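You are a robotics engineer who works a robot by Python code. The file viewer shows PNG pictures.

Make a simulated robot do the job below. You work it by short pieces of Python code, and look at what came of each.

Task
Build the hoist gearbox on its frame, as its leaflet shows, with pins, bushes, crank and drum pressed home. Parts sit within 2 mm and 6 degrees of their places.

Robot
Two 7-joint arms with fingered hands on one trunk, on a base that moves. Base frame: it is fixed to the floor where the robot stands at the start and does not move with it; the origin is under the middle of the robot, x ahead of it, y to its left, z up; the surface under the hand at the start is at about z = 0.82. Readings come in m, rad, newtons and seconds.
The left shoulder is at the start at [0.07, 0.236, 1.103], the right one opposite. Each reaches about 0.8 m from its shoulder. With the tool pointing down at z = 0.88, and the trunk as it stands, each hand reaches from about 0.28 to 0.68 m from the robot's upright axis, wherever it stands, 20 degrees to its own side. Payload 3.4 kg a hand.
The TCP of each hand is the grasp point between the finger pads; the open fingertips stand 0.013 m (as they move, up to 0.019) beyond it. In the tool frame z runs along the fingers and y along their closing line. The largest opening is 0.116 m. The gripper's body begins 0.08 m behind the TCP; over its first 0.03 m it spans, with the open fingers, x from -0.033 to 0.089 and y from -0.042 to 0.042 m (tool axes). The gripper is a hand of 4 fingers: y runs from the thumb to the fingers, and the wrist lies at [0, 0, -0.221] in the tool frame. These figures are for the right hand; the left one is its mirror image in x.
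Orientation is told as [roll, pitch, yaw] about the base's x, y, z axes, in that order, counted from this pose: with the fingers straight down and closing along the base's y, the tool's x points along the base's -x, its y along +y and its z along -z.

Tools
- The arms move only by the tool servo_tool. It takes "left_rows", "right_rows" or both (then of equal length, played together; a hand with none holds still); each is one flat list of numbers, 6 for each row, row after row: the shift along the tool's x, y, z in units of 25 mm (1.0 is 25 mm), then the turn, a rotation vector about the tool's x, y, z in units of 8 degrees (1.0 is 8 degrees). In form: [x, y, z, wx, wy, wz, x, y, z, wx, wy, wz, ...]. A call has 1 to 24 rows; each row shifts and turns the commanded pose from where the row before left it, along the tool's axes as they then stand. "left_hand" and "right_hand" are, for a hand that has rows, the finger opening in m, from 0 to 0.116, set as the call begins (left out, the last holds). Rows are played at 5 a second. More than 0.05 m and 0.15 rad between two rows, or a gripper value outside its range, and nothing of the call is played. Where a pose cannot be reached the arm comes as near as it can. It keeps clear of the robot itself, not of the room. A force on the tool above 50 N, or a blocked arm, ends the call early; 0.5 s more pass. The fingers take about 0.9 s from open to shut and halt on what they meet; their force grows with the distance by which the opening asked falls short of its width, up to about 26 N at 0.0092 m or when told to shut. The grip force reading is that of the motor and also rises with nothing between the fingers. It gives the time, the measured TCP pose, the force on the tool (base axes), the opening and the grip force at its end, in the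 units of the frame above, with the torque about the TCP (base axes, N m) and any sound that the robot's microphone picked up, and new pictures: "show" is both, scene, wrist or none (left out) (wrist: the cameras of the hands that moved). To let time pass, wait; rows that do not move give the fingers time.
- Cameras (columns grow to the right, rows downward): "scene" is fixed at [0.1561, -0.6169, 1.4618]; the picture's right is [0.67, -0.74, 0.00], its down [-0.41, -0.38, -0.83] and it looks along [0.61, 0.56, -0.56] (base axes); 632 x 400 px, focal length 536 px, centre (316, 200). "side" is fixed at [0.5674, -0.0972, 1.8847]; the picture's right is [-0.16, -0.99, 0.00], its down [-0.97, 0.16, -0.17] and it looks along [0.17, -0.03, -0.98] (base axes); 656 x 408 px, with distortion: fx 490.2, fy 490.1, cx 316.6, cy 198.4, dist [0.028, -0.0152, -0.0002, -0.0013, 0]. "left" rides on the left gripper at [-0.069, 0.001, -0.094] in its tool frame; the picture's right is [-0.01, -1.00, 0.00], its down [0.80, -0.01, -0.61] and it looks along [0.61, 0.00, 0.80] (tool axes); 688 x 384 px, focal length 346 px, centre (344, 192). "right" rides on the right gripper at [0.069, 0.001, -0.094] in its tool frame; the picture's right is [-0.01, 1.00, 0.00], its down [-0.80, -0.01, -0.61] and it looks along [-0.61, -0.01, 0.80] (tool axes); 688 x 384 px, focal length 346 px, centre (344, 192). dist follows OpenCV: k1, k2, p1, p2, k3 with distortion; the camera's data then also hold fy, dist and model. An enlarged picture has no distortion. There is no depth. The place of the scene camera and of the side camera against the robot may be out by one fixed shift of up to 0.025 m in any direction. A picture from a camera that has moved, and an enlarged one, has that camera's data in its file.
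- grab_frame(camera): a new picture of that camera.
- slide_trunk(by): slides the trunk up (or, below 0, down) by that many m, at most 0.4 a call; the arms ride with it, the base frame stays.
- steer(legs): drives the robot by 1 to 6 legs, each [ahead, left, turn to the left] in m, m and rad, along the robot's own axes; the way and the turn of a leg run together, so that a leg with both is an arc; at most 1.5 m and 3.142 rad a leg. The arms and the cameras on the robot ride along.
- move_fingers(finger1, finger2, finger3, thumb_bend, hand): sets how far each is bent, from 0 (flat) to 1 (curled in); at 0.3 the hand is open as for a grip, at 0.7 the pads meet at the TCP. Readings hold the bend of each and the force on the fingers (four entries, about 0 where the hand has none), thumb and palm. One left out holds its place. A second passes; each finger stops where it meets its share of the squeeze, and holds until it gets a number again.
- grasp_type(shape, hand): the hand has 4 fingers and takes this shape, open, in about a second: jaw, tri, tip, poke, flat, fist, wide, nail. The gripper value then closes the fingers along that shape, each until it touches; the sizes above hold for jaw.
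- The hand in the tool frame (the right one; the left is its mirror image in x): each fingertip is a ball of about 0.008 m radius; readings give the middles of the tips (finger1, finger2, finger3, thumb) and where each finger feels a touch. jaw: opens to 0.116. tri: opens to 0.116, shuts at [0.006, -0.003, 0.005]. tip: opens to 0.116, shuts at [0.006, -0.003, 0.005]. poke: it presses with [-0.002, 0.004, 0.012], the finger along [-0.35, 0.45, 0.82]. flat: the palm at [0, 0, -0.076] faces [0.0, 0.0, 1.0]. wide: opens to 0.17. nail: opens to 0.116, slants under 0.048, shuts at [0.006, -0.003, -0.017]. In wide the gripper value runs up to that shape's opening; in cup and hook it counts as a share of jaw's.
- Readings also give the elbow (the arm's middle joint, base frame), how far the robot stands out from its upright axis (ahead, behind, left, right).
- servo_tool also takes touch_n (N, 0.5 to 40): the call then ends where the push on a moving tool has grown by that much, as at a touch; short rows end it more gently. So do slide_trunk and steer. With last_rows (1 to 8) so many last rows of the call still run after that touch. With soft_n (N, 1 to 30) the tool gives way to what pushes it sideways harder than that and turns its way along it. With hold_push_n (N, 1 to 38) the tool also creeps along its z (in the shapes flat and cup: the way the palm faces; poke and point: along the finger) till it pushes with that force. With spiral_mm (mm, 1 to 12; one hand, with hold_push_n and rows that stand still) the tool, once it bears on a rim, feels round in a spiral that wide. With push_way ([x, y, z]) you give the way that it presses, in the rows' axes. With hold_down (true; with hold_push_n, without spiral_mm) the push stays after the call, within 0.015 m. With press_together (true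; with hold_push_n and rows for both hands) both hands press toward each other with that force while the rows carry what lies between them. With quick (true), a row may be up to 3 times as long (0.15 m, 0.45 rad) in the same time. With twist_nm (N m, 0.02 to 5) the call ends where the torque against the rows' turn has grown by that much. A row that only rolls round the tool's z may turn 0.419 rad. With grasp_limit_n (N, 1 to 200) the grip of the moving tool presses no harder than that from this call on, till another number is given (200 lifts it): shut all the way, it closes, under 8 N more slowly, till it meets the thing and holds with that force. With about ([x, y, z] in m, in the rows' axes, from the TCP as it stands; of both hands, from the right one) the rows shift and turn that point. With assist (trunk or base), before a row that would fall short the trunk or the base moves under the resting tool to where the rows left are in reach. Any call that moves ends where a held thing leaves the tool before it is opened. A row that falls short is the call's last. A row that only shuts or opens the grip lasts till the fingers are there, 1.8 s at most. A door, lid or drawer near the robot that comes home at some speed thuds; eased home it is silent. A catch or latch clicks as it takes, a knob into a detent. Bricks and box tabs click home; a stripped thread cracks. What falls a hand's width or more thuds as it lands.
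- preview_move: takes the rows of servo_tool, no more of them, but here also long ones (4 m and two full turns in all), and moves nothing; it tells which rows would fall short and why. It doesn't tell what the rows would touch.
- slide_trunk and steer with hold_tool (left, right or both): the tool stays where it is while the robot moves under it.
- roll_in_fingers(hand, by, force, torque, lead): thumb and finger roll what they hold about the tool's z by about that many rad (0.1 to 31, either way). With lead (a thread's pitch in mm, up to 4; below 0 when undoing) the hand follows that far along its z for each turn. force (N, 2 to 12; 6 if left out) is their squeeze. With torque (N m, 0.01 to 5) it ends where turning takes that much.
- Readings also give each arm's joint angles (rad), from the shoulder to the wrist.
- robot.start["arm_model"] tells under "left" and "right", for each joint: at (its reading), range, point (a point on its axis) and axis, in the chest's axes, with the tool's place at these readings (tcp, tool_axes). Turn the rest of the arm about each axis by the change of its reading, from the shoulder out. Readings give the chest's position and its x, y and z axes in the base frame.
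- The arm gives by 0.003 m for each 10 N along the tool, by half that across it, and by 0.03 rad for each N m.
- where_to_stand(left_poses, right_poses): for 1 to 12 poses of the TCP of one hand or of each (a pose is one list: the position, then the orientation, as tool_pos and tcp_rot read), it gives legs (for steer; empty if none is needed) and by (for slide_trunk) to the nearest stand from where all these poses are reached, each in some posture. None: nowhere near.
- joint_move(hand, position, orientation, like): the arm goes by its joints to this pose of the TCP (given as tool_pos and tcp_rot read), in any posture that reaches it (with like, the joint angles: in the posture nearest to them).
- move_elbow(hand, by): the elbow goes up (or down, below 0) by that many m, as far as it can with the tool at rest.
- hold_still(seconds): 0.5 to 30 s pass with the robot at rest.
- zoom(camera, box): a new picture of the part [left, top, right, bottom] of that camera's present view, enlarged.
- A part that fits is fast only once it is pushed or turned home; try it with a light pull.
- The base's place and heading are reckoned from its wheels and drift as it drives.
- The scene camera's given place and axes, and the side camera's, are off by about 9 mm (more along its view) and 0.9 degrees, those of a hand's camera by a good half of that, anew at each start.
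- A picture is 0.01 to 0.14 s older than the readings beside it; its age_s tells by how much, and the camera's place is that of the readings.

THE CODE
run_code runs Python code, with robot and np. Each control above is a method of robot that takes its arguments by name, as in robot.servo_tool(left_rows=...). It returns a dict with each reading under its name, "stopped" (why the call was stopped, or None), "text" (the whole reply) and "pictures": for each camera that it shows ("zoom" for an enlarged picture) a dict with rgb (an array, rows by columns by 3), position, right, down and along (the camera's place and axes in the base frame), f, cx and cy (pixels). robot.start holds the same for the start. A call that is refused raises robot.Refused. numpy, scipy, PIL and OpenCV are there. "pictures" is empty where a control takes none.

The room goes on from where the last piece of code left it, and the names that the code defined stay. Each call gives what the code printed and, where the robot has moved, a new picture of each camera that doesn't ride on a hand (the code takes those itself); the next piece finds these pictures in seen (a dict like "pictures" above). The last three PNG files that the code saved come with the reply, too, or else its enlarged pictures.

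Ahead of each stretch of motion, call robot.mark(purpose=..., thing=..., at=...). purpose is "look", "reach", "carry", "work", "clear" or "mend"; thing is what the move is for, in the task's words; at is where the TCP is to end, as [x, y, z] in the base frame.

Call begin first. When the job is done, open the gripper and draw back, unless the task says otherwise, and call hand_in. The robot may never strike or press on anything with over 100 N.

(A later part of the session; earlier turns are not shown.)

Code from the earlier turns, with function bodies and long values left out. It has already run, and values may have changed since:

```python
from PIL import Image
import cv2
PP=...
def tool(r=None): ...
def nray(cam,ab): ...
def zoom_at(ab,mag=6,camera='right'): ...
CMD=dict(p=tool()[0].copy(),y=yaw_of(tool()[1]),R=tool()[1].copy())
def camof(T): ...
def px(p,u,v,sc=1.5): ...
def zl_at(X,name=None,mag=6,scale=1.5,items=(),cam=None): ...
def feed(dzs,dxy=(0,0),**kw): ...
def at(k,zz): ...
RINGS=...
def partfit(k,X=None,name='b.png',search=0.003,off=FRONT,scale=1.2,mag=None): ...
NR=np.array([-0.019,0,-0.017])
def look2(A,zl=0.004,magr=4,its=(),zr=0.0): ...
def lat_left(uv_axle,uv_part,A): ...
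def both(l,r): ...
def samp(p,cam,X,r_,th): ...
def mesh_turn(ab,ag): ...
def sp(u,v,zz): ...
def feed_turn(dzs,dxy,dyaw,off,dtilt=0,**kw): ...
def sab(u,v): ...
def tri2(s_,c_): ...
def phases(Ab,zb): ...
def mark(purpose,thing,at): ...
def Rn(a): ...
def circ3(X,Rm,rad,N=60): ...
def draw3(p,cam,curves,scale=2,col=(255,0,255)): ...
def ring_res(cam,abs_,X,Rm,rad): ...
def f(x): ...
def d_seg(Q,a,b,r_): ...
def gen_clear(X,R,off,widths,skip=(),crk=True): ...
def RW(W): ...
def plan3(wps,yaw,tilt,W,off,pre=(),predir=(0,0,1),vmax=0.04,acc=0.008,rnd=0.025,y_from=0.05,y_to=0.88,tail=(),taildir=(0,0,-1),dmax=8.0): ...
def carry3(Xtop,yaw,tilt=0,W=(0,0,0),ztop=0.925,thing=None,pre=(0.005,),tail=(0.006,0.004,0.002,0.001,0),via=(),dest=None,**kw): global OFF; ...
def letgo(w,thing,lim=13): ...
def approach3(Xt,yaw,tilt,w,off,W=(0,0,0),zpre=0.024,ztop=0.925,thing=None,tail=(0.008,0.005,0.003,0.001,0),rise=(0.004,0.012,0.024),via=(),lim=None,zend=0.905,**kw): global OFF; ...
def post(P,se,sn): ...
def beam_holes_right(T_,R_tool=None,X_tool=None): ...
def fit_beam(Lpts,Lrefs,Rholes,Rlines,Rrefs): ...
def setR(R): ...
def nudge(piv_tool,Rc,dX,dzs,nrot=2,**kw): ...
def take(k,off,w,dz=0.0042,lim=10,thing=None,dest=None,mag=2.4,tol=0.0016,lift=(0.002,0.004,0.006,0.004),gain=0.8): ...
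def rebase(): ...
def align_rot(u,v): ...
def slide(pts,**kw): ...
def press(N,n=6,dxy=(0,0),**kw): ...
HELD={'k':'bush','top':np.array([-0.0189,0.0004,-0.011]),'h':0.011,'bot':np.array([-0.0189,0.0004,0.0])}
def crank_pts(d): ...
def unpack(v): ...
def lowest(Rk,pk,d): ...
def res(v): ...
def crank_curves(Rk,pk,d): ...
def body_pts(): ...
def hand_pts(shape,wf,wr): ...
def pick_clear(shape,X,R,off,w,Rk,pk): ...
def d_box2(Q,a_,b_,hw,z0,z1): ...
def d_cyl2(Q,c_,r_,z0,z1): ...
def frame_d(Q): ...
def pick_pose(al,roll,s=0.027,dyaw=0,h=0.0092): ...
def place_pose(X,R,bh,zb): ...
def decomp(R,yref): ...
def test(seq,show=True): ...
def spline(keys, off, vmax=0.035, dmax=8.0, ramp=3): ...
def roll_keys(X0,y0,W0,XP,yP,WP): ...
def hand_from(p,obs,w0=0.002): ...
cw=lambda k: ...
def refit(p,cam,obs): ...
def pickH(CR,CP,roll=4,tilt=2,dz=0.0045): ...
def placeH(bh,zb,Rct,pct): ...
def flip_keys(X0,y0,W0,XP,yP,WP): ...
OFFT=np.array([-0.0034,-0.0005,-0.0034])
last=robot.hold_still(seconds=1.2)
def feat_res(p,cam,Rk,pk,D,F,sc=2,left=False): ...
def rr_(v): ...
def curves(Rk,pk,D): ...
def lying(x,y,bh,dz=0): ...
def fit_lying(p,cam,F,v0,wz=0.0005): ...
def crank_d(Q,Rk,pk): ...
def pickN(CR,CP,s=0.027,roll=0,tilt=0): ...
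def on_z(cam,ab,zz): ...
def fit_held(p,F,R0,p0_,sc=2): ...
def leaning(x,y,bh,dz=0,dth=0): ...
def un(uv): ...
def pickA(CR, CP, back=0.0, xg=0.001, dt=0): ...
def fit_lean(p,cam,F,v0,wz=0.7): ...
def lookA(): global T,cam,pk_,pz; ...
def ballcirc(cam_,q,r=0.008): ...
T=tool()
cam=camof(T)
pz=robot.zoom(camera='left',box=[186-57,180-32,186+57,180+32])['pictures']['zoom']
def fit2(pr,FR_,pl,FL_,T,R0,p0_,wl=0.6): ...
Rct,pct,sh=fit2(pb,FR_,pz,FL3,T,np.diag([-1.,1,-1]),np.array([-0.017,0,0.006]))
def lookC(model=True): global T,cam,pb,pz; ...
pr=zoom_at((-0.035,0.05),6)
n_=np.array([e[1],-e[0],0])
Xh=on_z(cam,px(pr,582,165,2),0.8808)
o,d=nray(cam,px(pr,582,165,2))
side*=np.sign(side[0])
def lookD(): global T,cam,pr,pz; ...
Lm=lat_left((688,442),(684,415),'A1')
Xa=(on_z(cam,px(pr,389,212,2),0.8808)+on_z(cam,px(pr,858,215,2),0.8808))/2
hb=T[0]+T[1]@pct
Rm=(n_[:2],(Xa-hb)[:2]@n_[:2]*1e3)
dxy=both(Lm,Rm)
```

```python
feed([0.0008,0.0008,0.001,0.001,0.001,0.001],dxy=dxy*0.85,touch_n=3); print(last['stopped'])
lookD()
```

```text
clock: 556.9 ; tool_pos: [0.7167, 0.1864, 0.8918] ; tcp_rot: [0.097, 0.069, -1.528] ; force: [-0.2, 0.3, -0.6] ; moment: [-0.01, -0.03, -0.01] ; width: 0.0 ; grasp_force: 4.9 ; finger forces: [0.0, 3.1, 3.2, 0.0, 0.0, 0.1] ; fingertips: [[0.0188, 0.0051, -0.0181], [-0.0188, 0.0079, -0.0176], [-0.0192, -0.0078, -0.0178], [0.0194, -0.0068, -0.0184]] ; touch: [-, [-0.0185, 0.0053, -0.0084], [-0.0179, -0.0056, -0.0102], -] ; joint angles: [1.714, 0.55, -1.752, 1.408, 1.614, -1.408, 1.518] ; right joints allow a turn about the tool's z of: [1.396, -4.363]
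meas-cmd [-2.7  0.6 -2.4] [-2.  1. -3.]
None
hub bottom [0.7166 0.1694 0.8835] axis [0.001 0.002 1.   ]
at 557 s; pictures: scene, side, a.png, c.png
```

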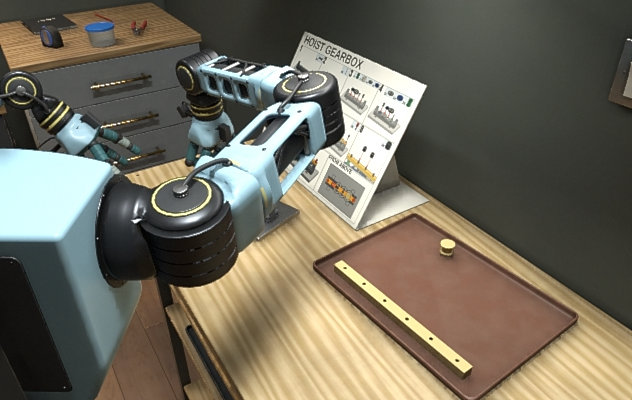

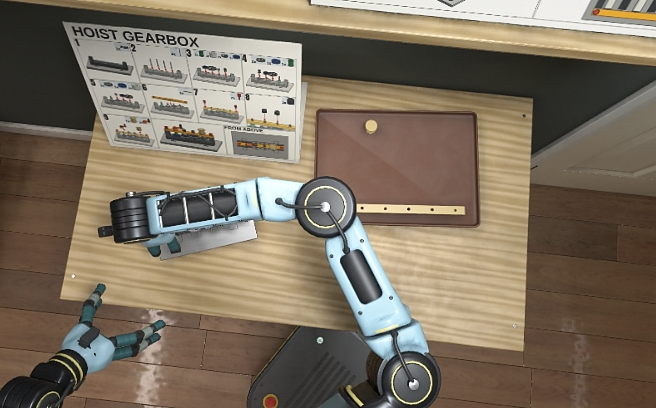

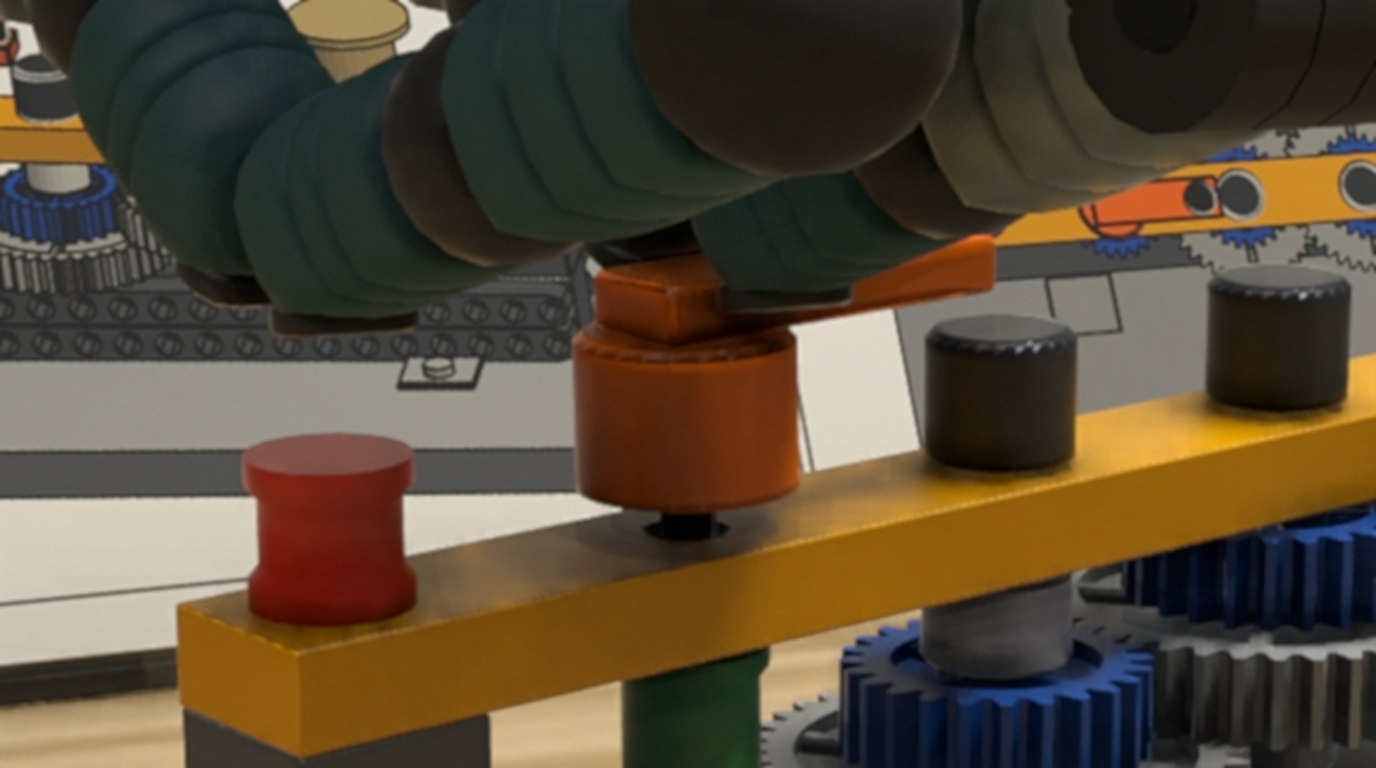

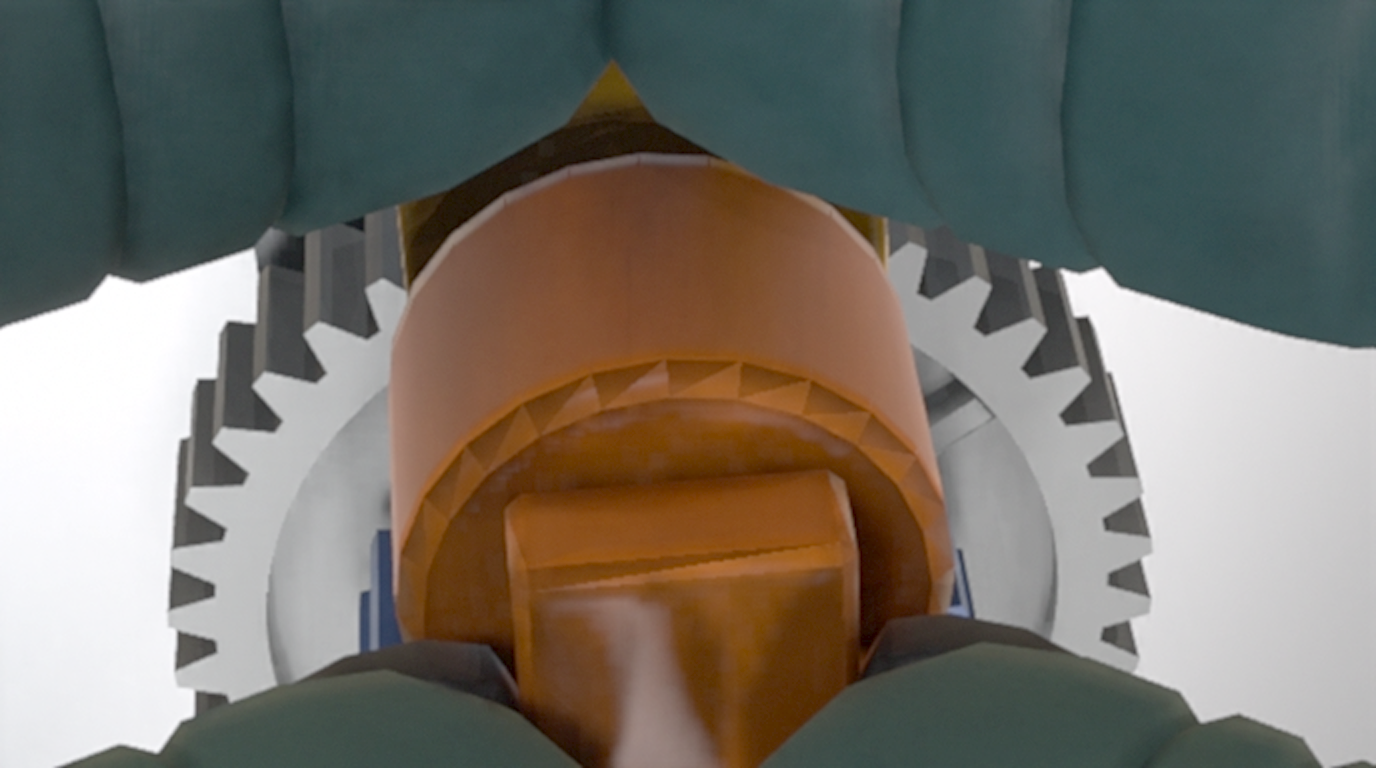

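```python
MEND=False
mark('work','crank',tool()[0]-[0,0,0.003])
feed([0.0008]*3,touch_n=3,quiet=True); print(last['stopped'],[l for l in last['text'].split('\n') if 'heard' in l],last['right_force'])
press(10,n=7)
lookD()
```

```text
meas-cmd [-2.  -0.1 -1.5] [-2.  1. -3.]
None [] [0.0, -0.7, 1.8]
clock: 559.5 ; tool_pos: [0.7175, 0.1849, 0.8861] ; tcp_rot: [0.098, 0.066, -1.528] ; force: [-0.1, -0.4, 9.9] ; mean force: [0.15, -0.24, 6.36] ; moment: [-0.16, -0.01, 0.0] ; width: 0.0006 ; grasp_force: 5.4 ; finger forces: [0.0, 9.2, 7.5, 0.0, 0.1, 0.0] ; fingertips: [[0.0188, 0.0051, -0.0181], [-0.0191, 0.0081, -0.0176], [-0.0187, -0.008, -0.0191], [0.0194, -0.0068, -0.0184]] ; touch: [-, [-0.018, 0.005, -0.0111], [-0.0183, -0.005, -0.0114], -] ; joint angles: [1.705, 0.55, -1.756, 1.407, 1.607, -1.403, 1.518] ; right joints allow a turn about the tool's z of: [1.396, -4.363] ; heard: snap
meas-cmd [-1.9 -0.9 -5.7] [-5. -0. -3.]
sank 4.20
hub bottom [0.7174 0.1678 0.8779] axis [-0.     0.005  1.   ]
at 560 s; pictures: scene, side, a.png, c.png
```

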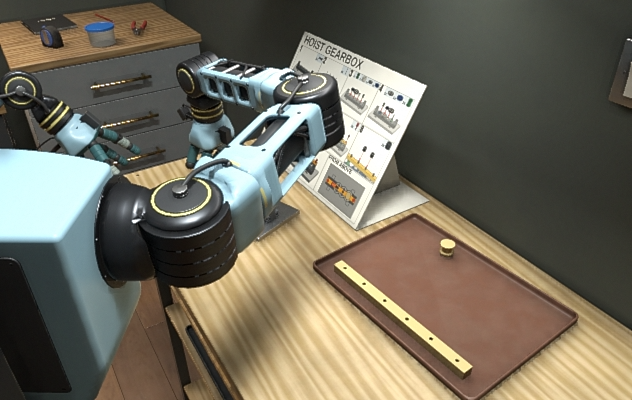

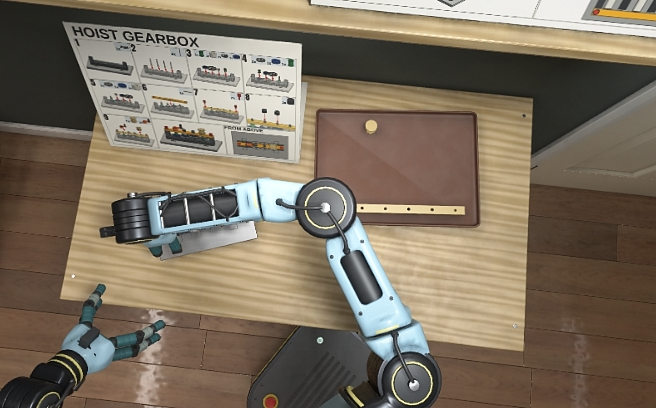

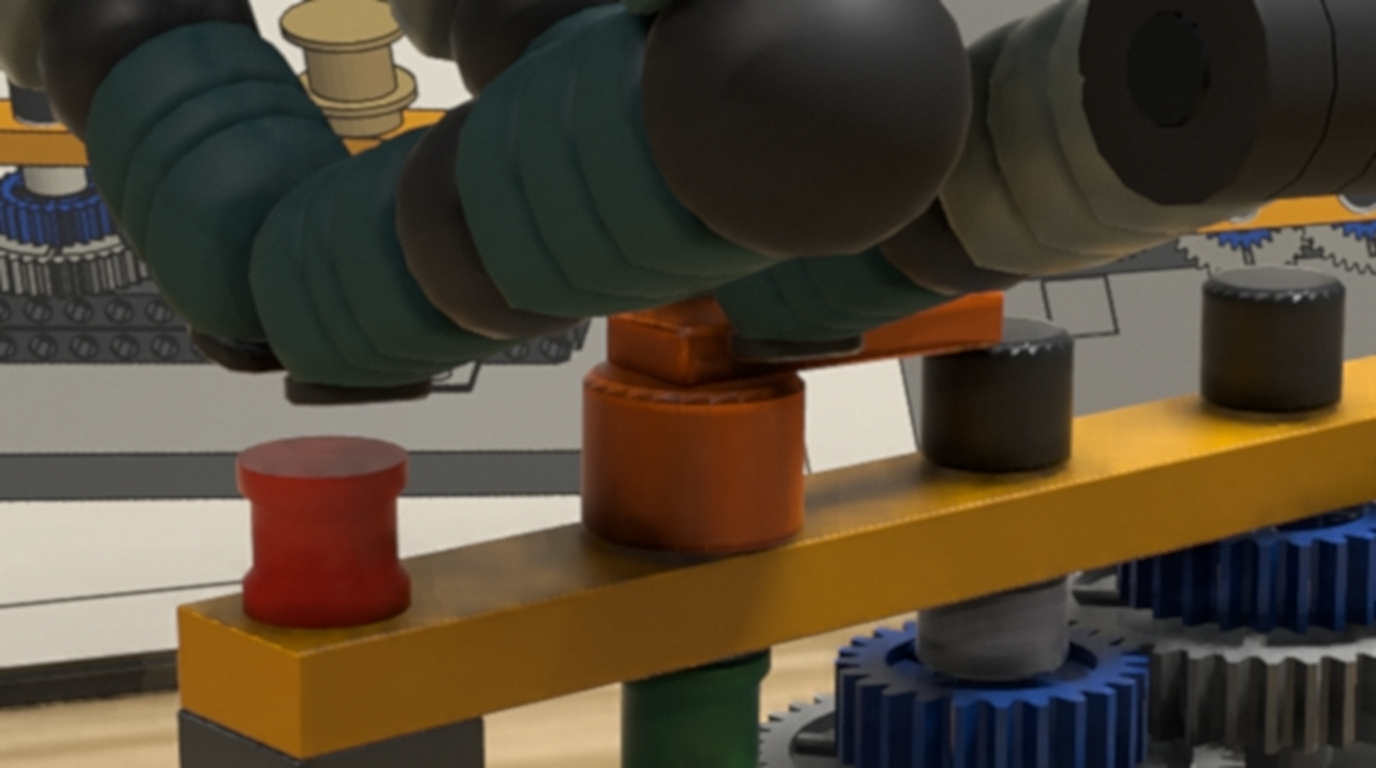

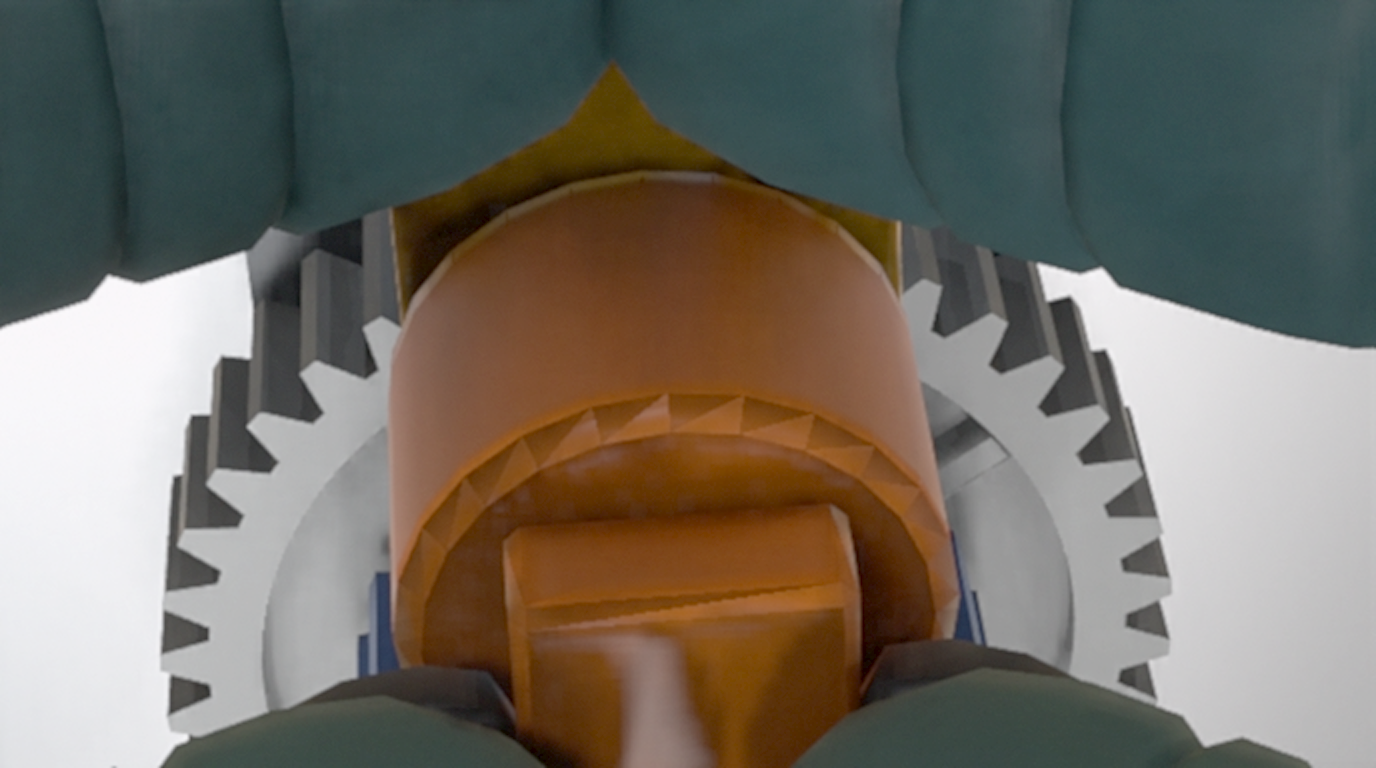

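```python
mark('work','crank',tool()[0]+[0,0,0.006])
feed([-0.003,-0.0025,-0.0015,-0.001,0,0,0]); print(last['stopped'])
lookD()
```

```text
clock: 561.5 ; tool_pos: [0.7178, 0.1854, 0.8915] ; tcp_rot: [0.097, 0.07, -1.527] ; force: [0.9, -0.9, -0.4] ; mean force: [-0.06, 0.07, -0.02] ; moment: [-0.03, 0.02, 0.0] ; width: 0.0 ; grasp_force: 5.5 ; finger forces: [0.0, 0.0, 0.0, 0.0, 0.1, 0.0] ; fingertips: [[0.0188, 0.0051, -0.0181], [-0.019, 0.0075, -0.0186], [-0.0192, -0.0063, -0.0189], [0.019, -0.0058, -0.0181]] ; joint angles: [1.71, 0.552, -1.749, 1.407, 1.611, -1.41, 1.517] ; right joints allow a turn about the tool's z of: [1.396, -4.363]
meas-cmd [-1.6 -0.4 -4.1] [-1.  1. -2.]
None
hub bottom [0.7177 0.1684 0.8832] axis [0.001 0.001 1.   ]
at 562 s; pictures: scene, side, a.png, c.png
```

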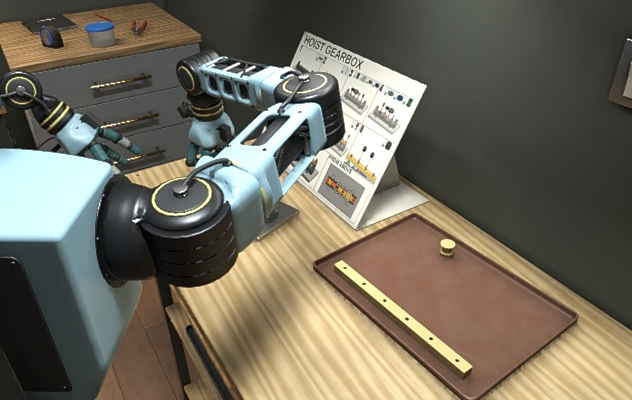

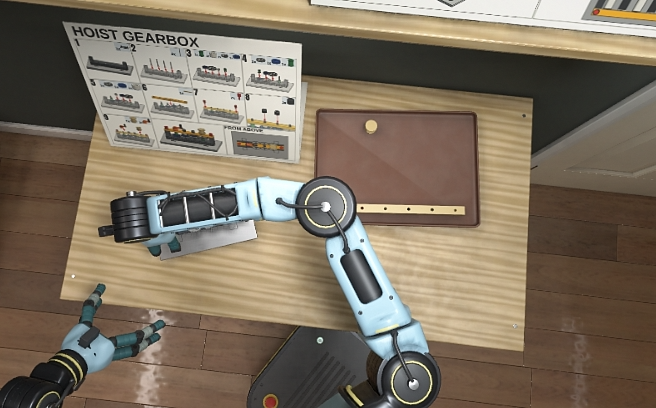

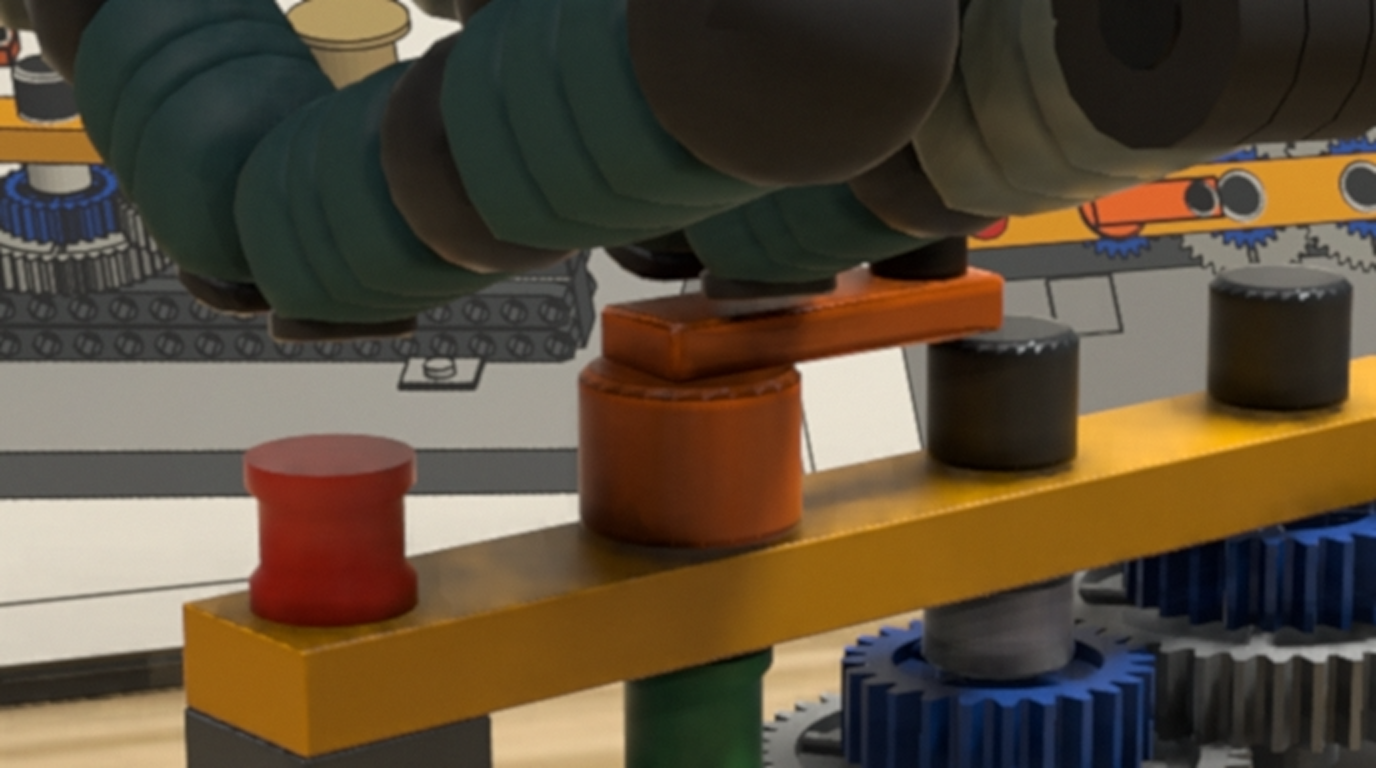

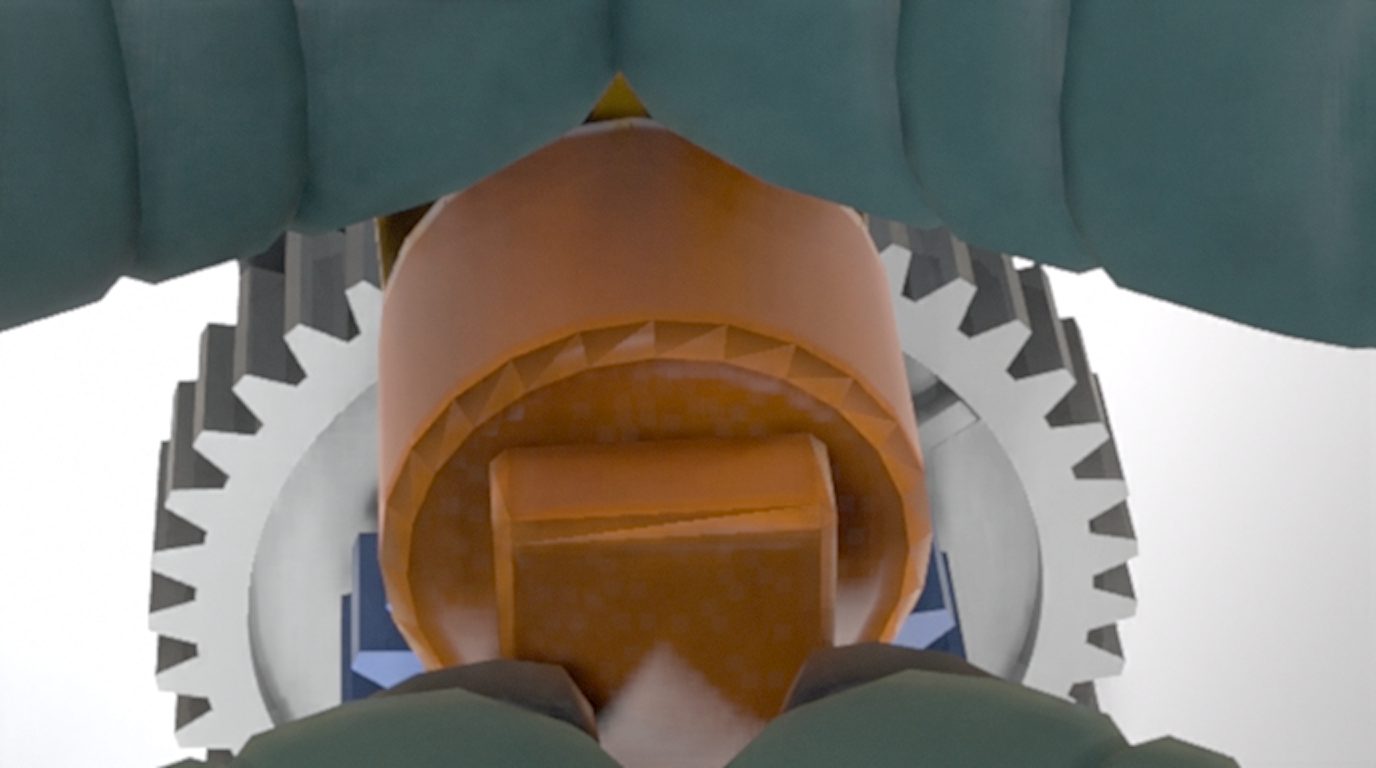

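```python
psc=robot.zoom(camera='scene',box=[447-53,247-33,447+53,247+33])['pictures']['zoom']
Image.fromarray(cv2.resize(psc['rgb'],None,fx=2,fy=2,interpolation=cv2.INTER_CUBIC)).save('a.png')
pl=robot.zoom(camera='left',box=[231-57,220-32,231+57,220+32])['pictures']['zoom']
Image.fromarray(cv2.resize(pl['rgb'],None,fx=2,fy=2,interpolation=cv2.INTER_CUBIC)[::-1,::-1]).save('b.png')
psc=robot.zoom(camera='scene',box=[300,130,420,215])['pictures']['zoom']
Image.fromarray(cv2.resize(psc['rgb'],None,fx=2,fy=2,interpolation=cv2.INTER_CUBIC)).save('c.png')
print({k:v for k,v in PP.items() if 'drum' in k or 'crank' in k},RINGS); print(HELD)
```

```text
{'drum': array([ 0.86599214, -0.2729034 ,  0.84750189])} {'green': (0.00565, 0.00335), 'white': (0.00565, 0.00335), 'blue': (0.00335, 0.00865), 'big': (0.00335, 0.0046, 0.0169), 'b': (0.0033,), 'H': (0.00335,), 'pin': (0.00595,), 'drum': (0.013,), 'knob': (0.0039,), 'co': (0.00415,), 'bush': (0.0052,), 'co_': (0.00415,)}
{'k': 'bush', 'top': array([-0.0189,  0.0004, -0.011 ]), 'h': 0.011, 'bot': array([-0.0189,  0.0004,  0.    ])}
at 562 s; pictures: a.png, b.png, c.png
```

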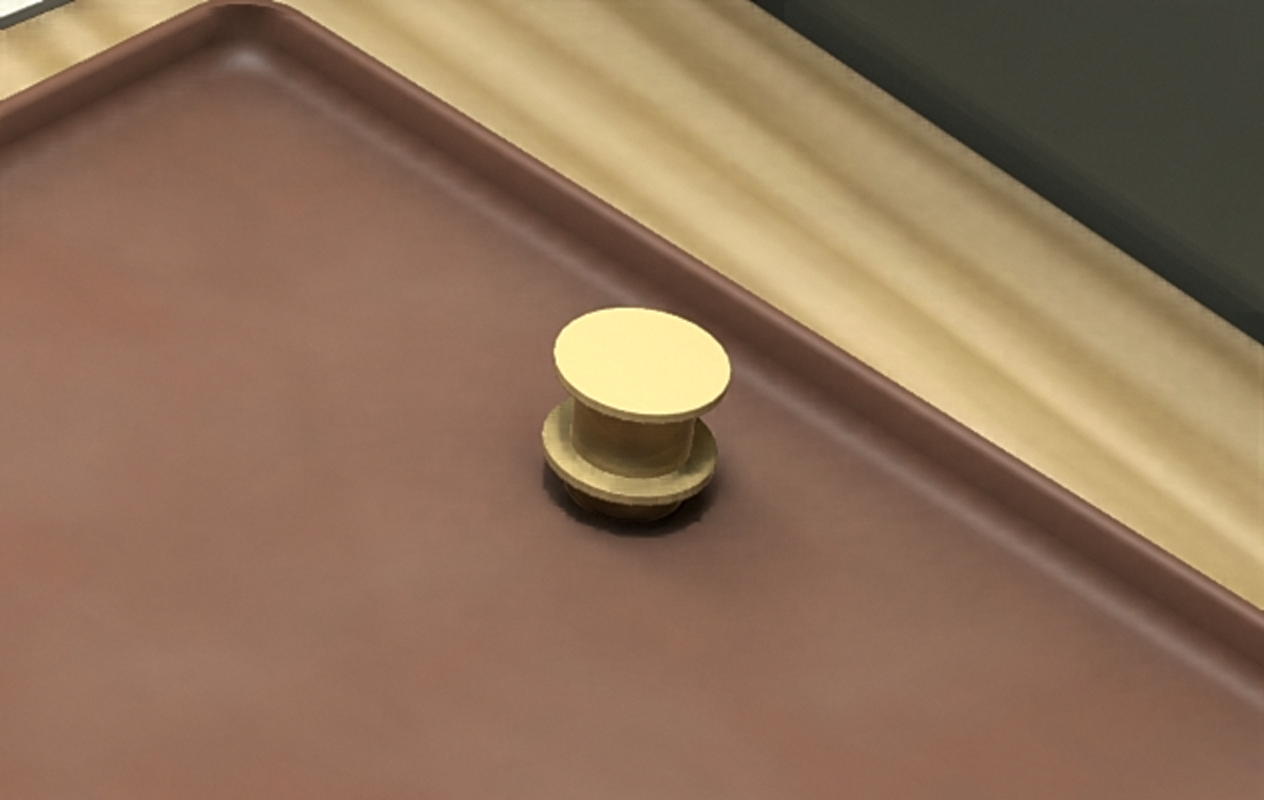

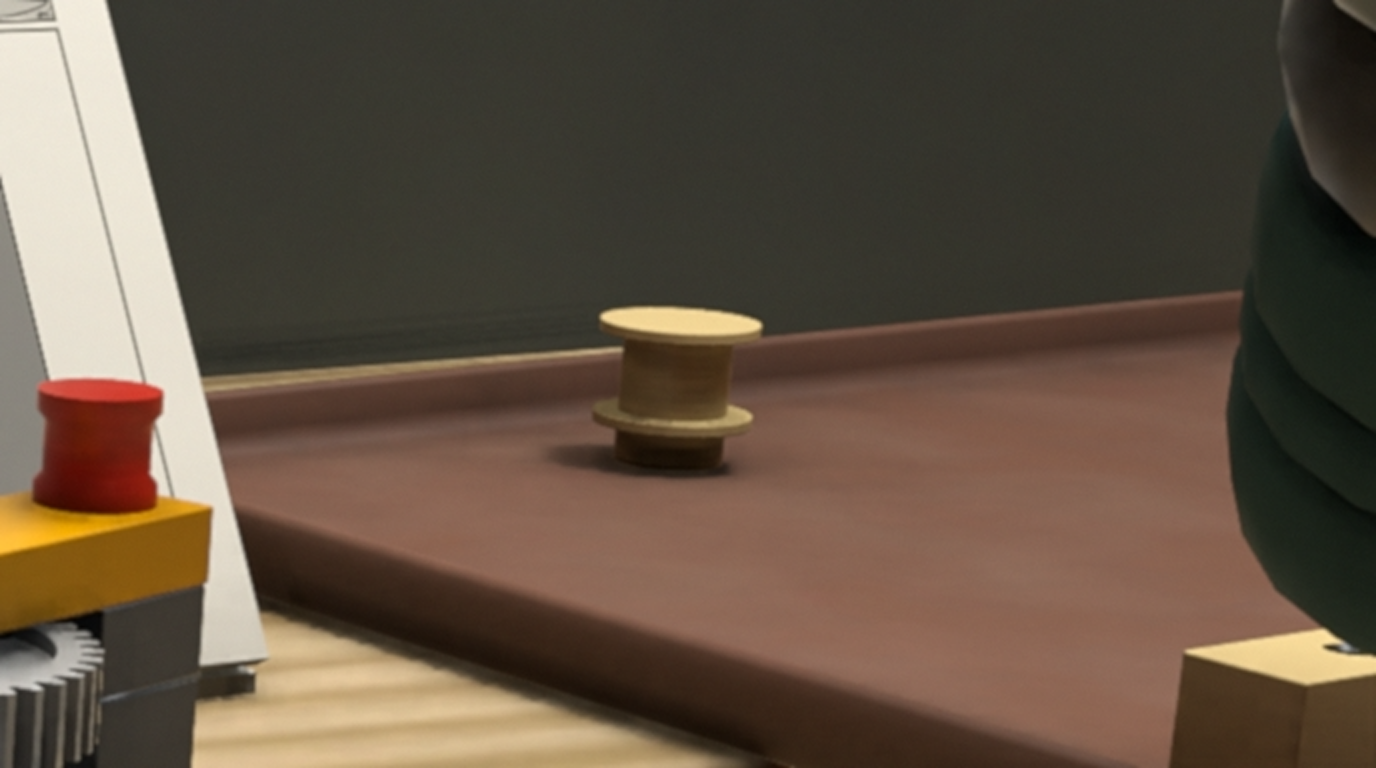

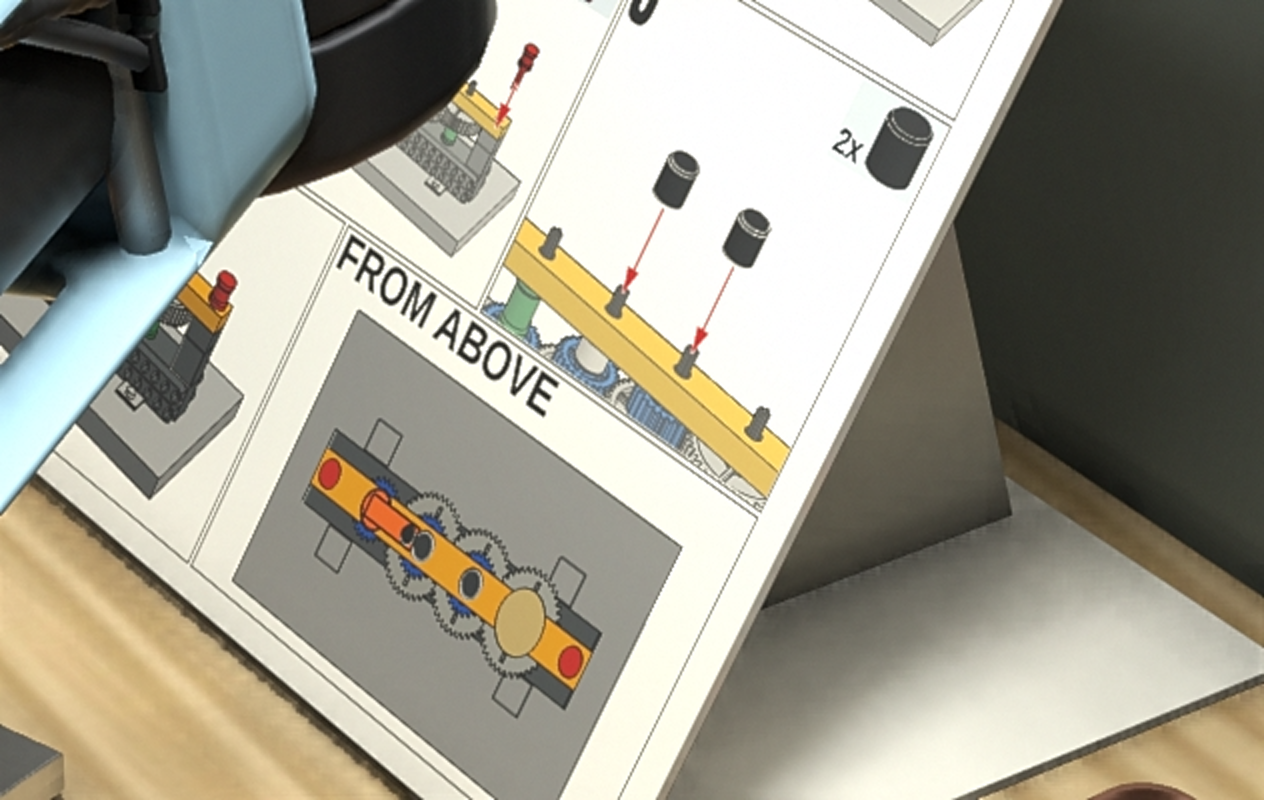

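```python
rebase(); CMD['t']=0; CMD['y'],CMD['W']=decomp(CMD['R'],-87); print(CMD['y'],CMD['W'],OFFT)
X=PP['drum']+[0,0,0.024]-OFFT; X0=CMD['p']+CMD['R']@NR; tail=(0.008,0.005,0.003,0.001,0); zt=X0[2]+0.032
ps=plan3([[X0[0],X0[1],zt],[0.76,-0.15,zt],[X[0],X[1],max(0.905,X[2]+0.029)],X+[0,0,0.017]],0,0,(0,0,0),NR,pre=(0.004,0.012,0.024),tail=tail,y_from=0.04)
print(len(ps)); test([(q,R) for q,R,_,_ in ps][1::2]+[(ps[-1][0]-[0,0,0.02],ps[-1][1])])
```

```text
meas-cmd [-1.6 -0.4 -3.4]
-87.56593088392832 [ 0.07552498 -0.09475323  0.        ] [-0.0034 -0.0005 -0.0034]
25
every row is in reach
[ 1.71  0.55 -1.71  1.38  1.61 -1.45  1.49] 0.0000 [ 0.658 -0.133  1.135] [0.699 0.169 1.126]
[ 1.77  0.57 -1.72  1.41  1.65 -1.47  1.49] 0.0000 [ 0.658 -0.141  1.148] [0.7   0.161 1.146]
[ 1.79  0.76 -1.73  1.59  1.65 -1.48  1.33] 0.0000 [ 0.665 -0.191  1.147] [0.705 0.112 1.146]
[ 1.81  1.01 -1.73  1.8   1.64 -1.52  1.02] 0.0000 [ 0.66 -0.26  1.14] [0.713 0.04  1.146]
[ 1.79  1.26 -1.69  1.95  1.62 -1.58  0.65] 0.0000 [ 0.639 -0.325  1.125] [ 0.722 -0.032  1.146]
[ 1.57  1.51 -1.43  2.03  1.61 -1.65  0.23] 0.0000 [ 0.604 -0.38   1.109] [ 0.732 -0.105  1.146]
[ 0.27  1.93 -0.38  1.96  1.85 -1.34 -0.31] 0.0000 [ 0.564 -0.399  1.195] [ 0.76  -0.172  1.139]
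[ 0.28  1.9  -0.49  1.74  1.86 -1.34 -0.81] 0.0000 [ 0.567 -0.401  1.185] [ 0.81  -0.227  1.123]
[ 0.2   1.85 -0.45  1.54  1.86 -1.34 -1.02] 0.0000 [ 0.576 -0.397  1.173] [ 0.843 -0.265  1.111]
[ 0.17  1.82 -0.45  1.5   1.84 -1.32 -1.05] 0.0000 [ 0.58  -0.396  1.164] [ 0.85  -0.272  1.096]
[ 0.16  1.79 -0.46  1.49  1.82 -1.3  -1.04] 0.0000 [ 0.582 -0.396  1.157] [ 0.85  -0.272  1.083]
[ 0.16  1.79 -0.46  1.49  1.82 -1.3  -1.04] 0.0000 [ 0.582 -0.396  1.155] [ 0.85  -0.272  1.079]
[ 0.14  1.75 -0.47  1.48  1.79 -1.27 -1.04] 0.0000 [ 0.585 -0.396  1.145] [ 0.85  -0.272  1.059]
at 562 s; pictures: scene, side
```

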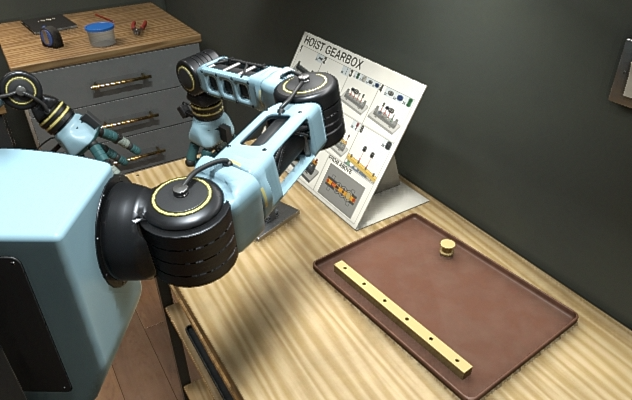

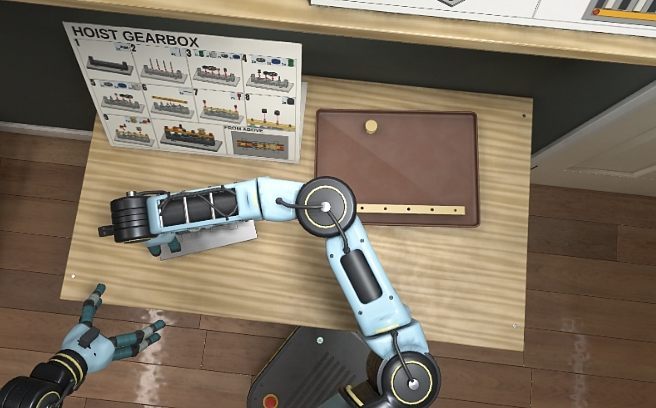

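```python
ok=approach3(PP['drum'],0,0,0.025,NR,thing='drum',via=[(0.76,-0.15)],tail=(0.008,0.005,0.003,0.001))
print(last['stopped'],last['right_tool_pos'],last['right_width'])
Xd=partfit('drum',off=NR,mag=2.6,scale=2,search=0.006); print(Xd)
pl=robot.zoom(camera='left',box=[231-57,224-32,231+57,224+32])['pictures']['zoom']
Image.fromarray(cv2.resize(pl['rgb'],None,fx=2,fy=2,interpolation=cv2.INTER_CUBIC)[::-1,::-1]).save('c.png')
zl_at(at('A2',0.885),'a.png',3.2,2,[]);
```

```text
24 rows
meas-cmd [-5.  -0.6 -4.1] [ 3.  7. -6.]
OFF [-4.19 -0.23 -3.87] [1.656, 1.672, -1.724, 1.532, 1.567, -1.504, -0.997]
None [0.8454, -0.273, 0.8538] 0.025
part top rel. pinch (to cam, y, down) [-1.75  1.76 23.4 ] sc 5.3
[ 0.86706787 -0.2710436   0.84750189]
at 567 s; pictures: scene, side, b.png, c.png, a.png
```

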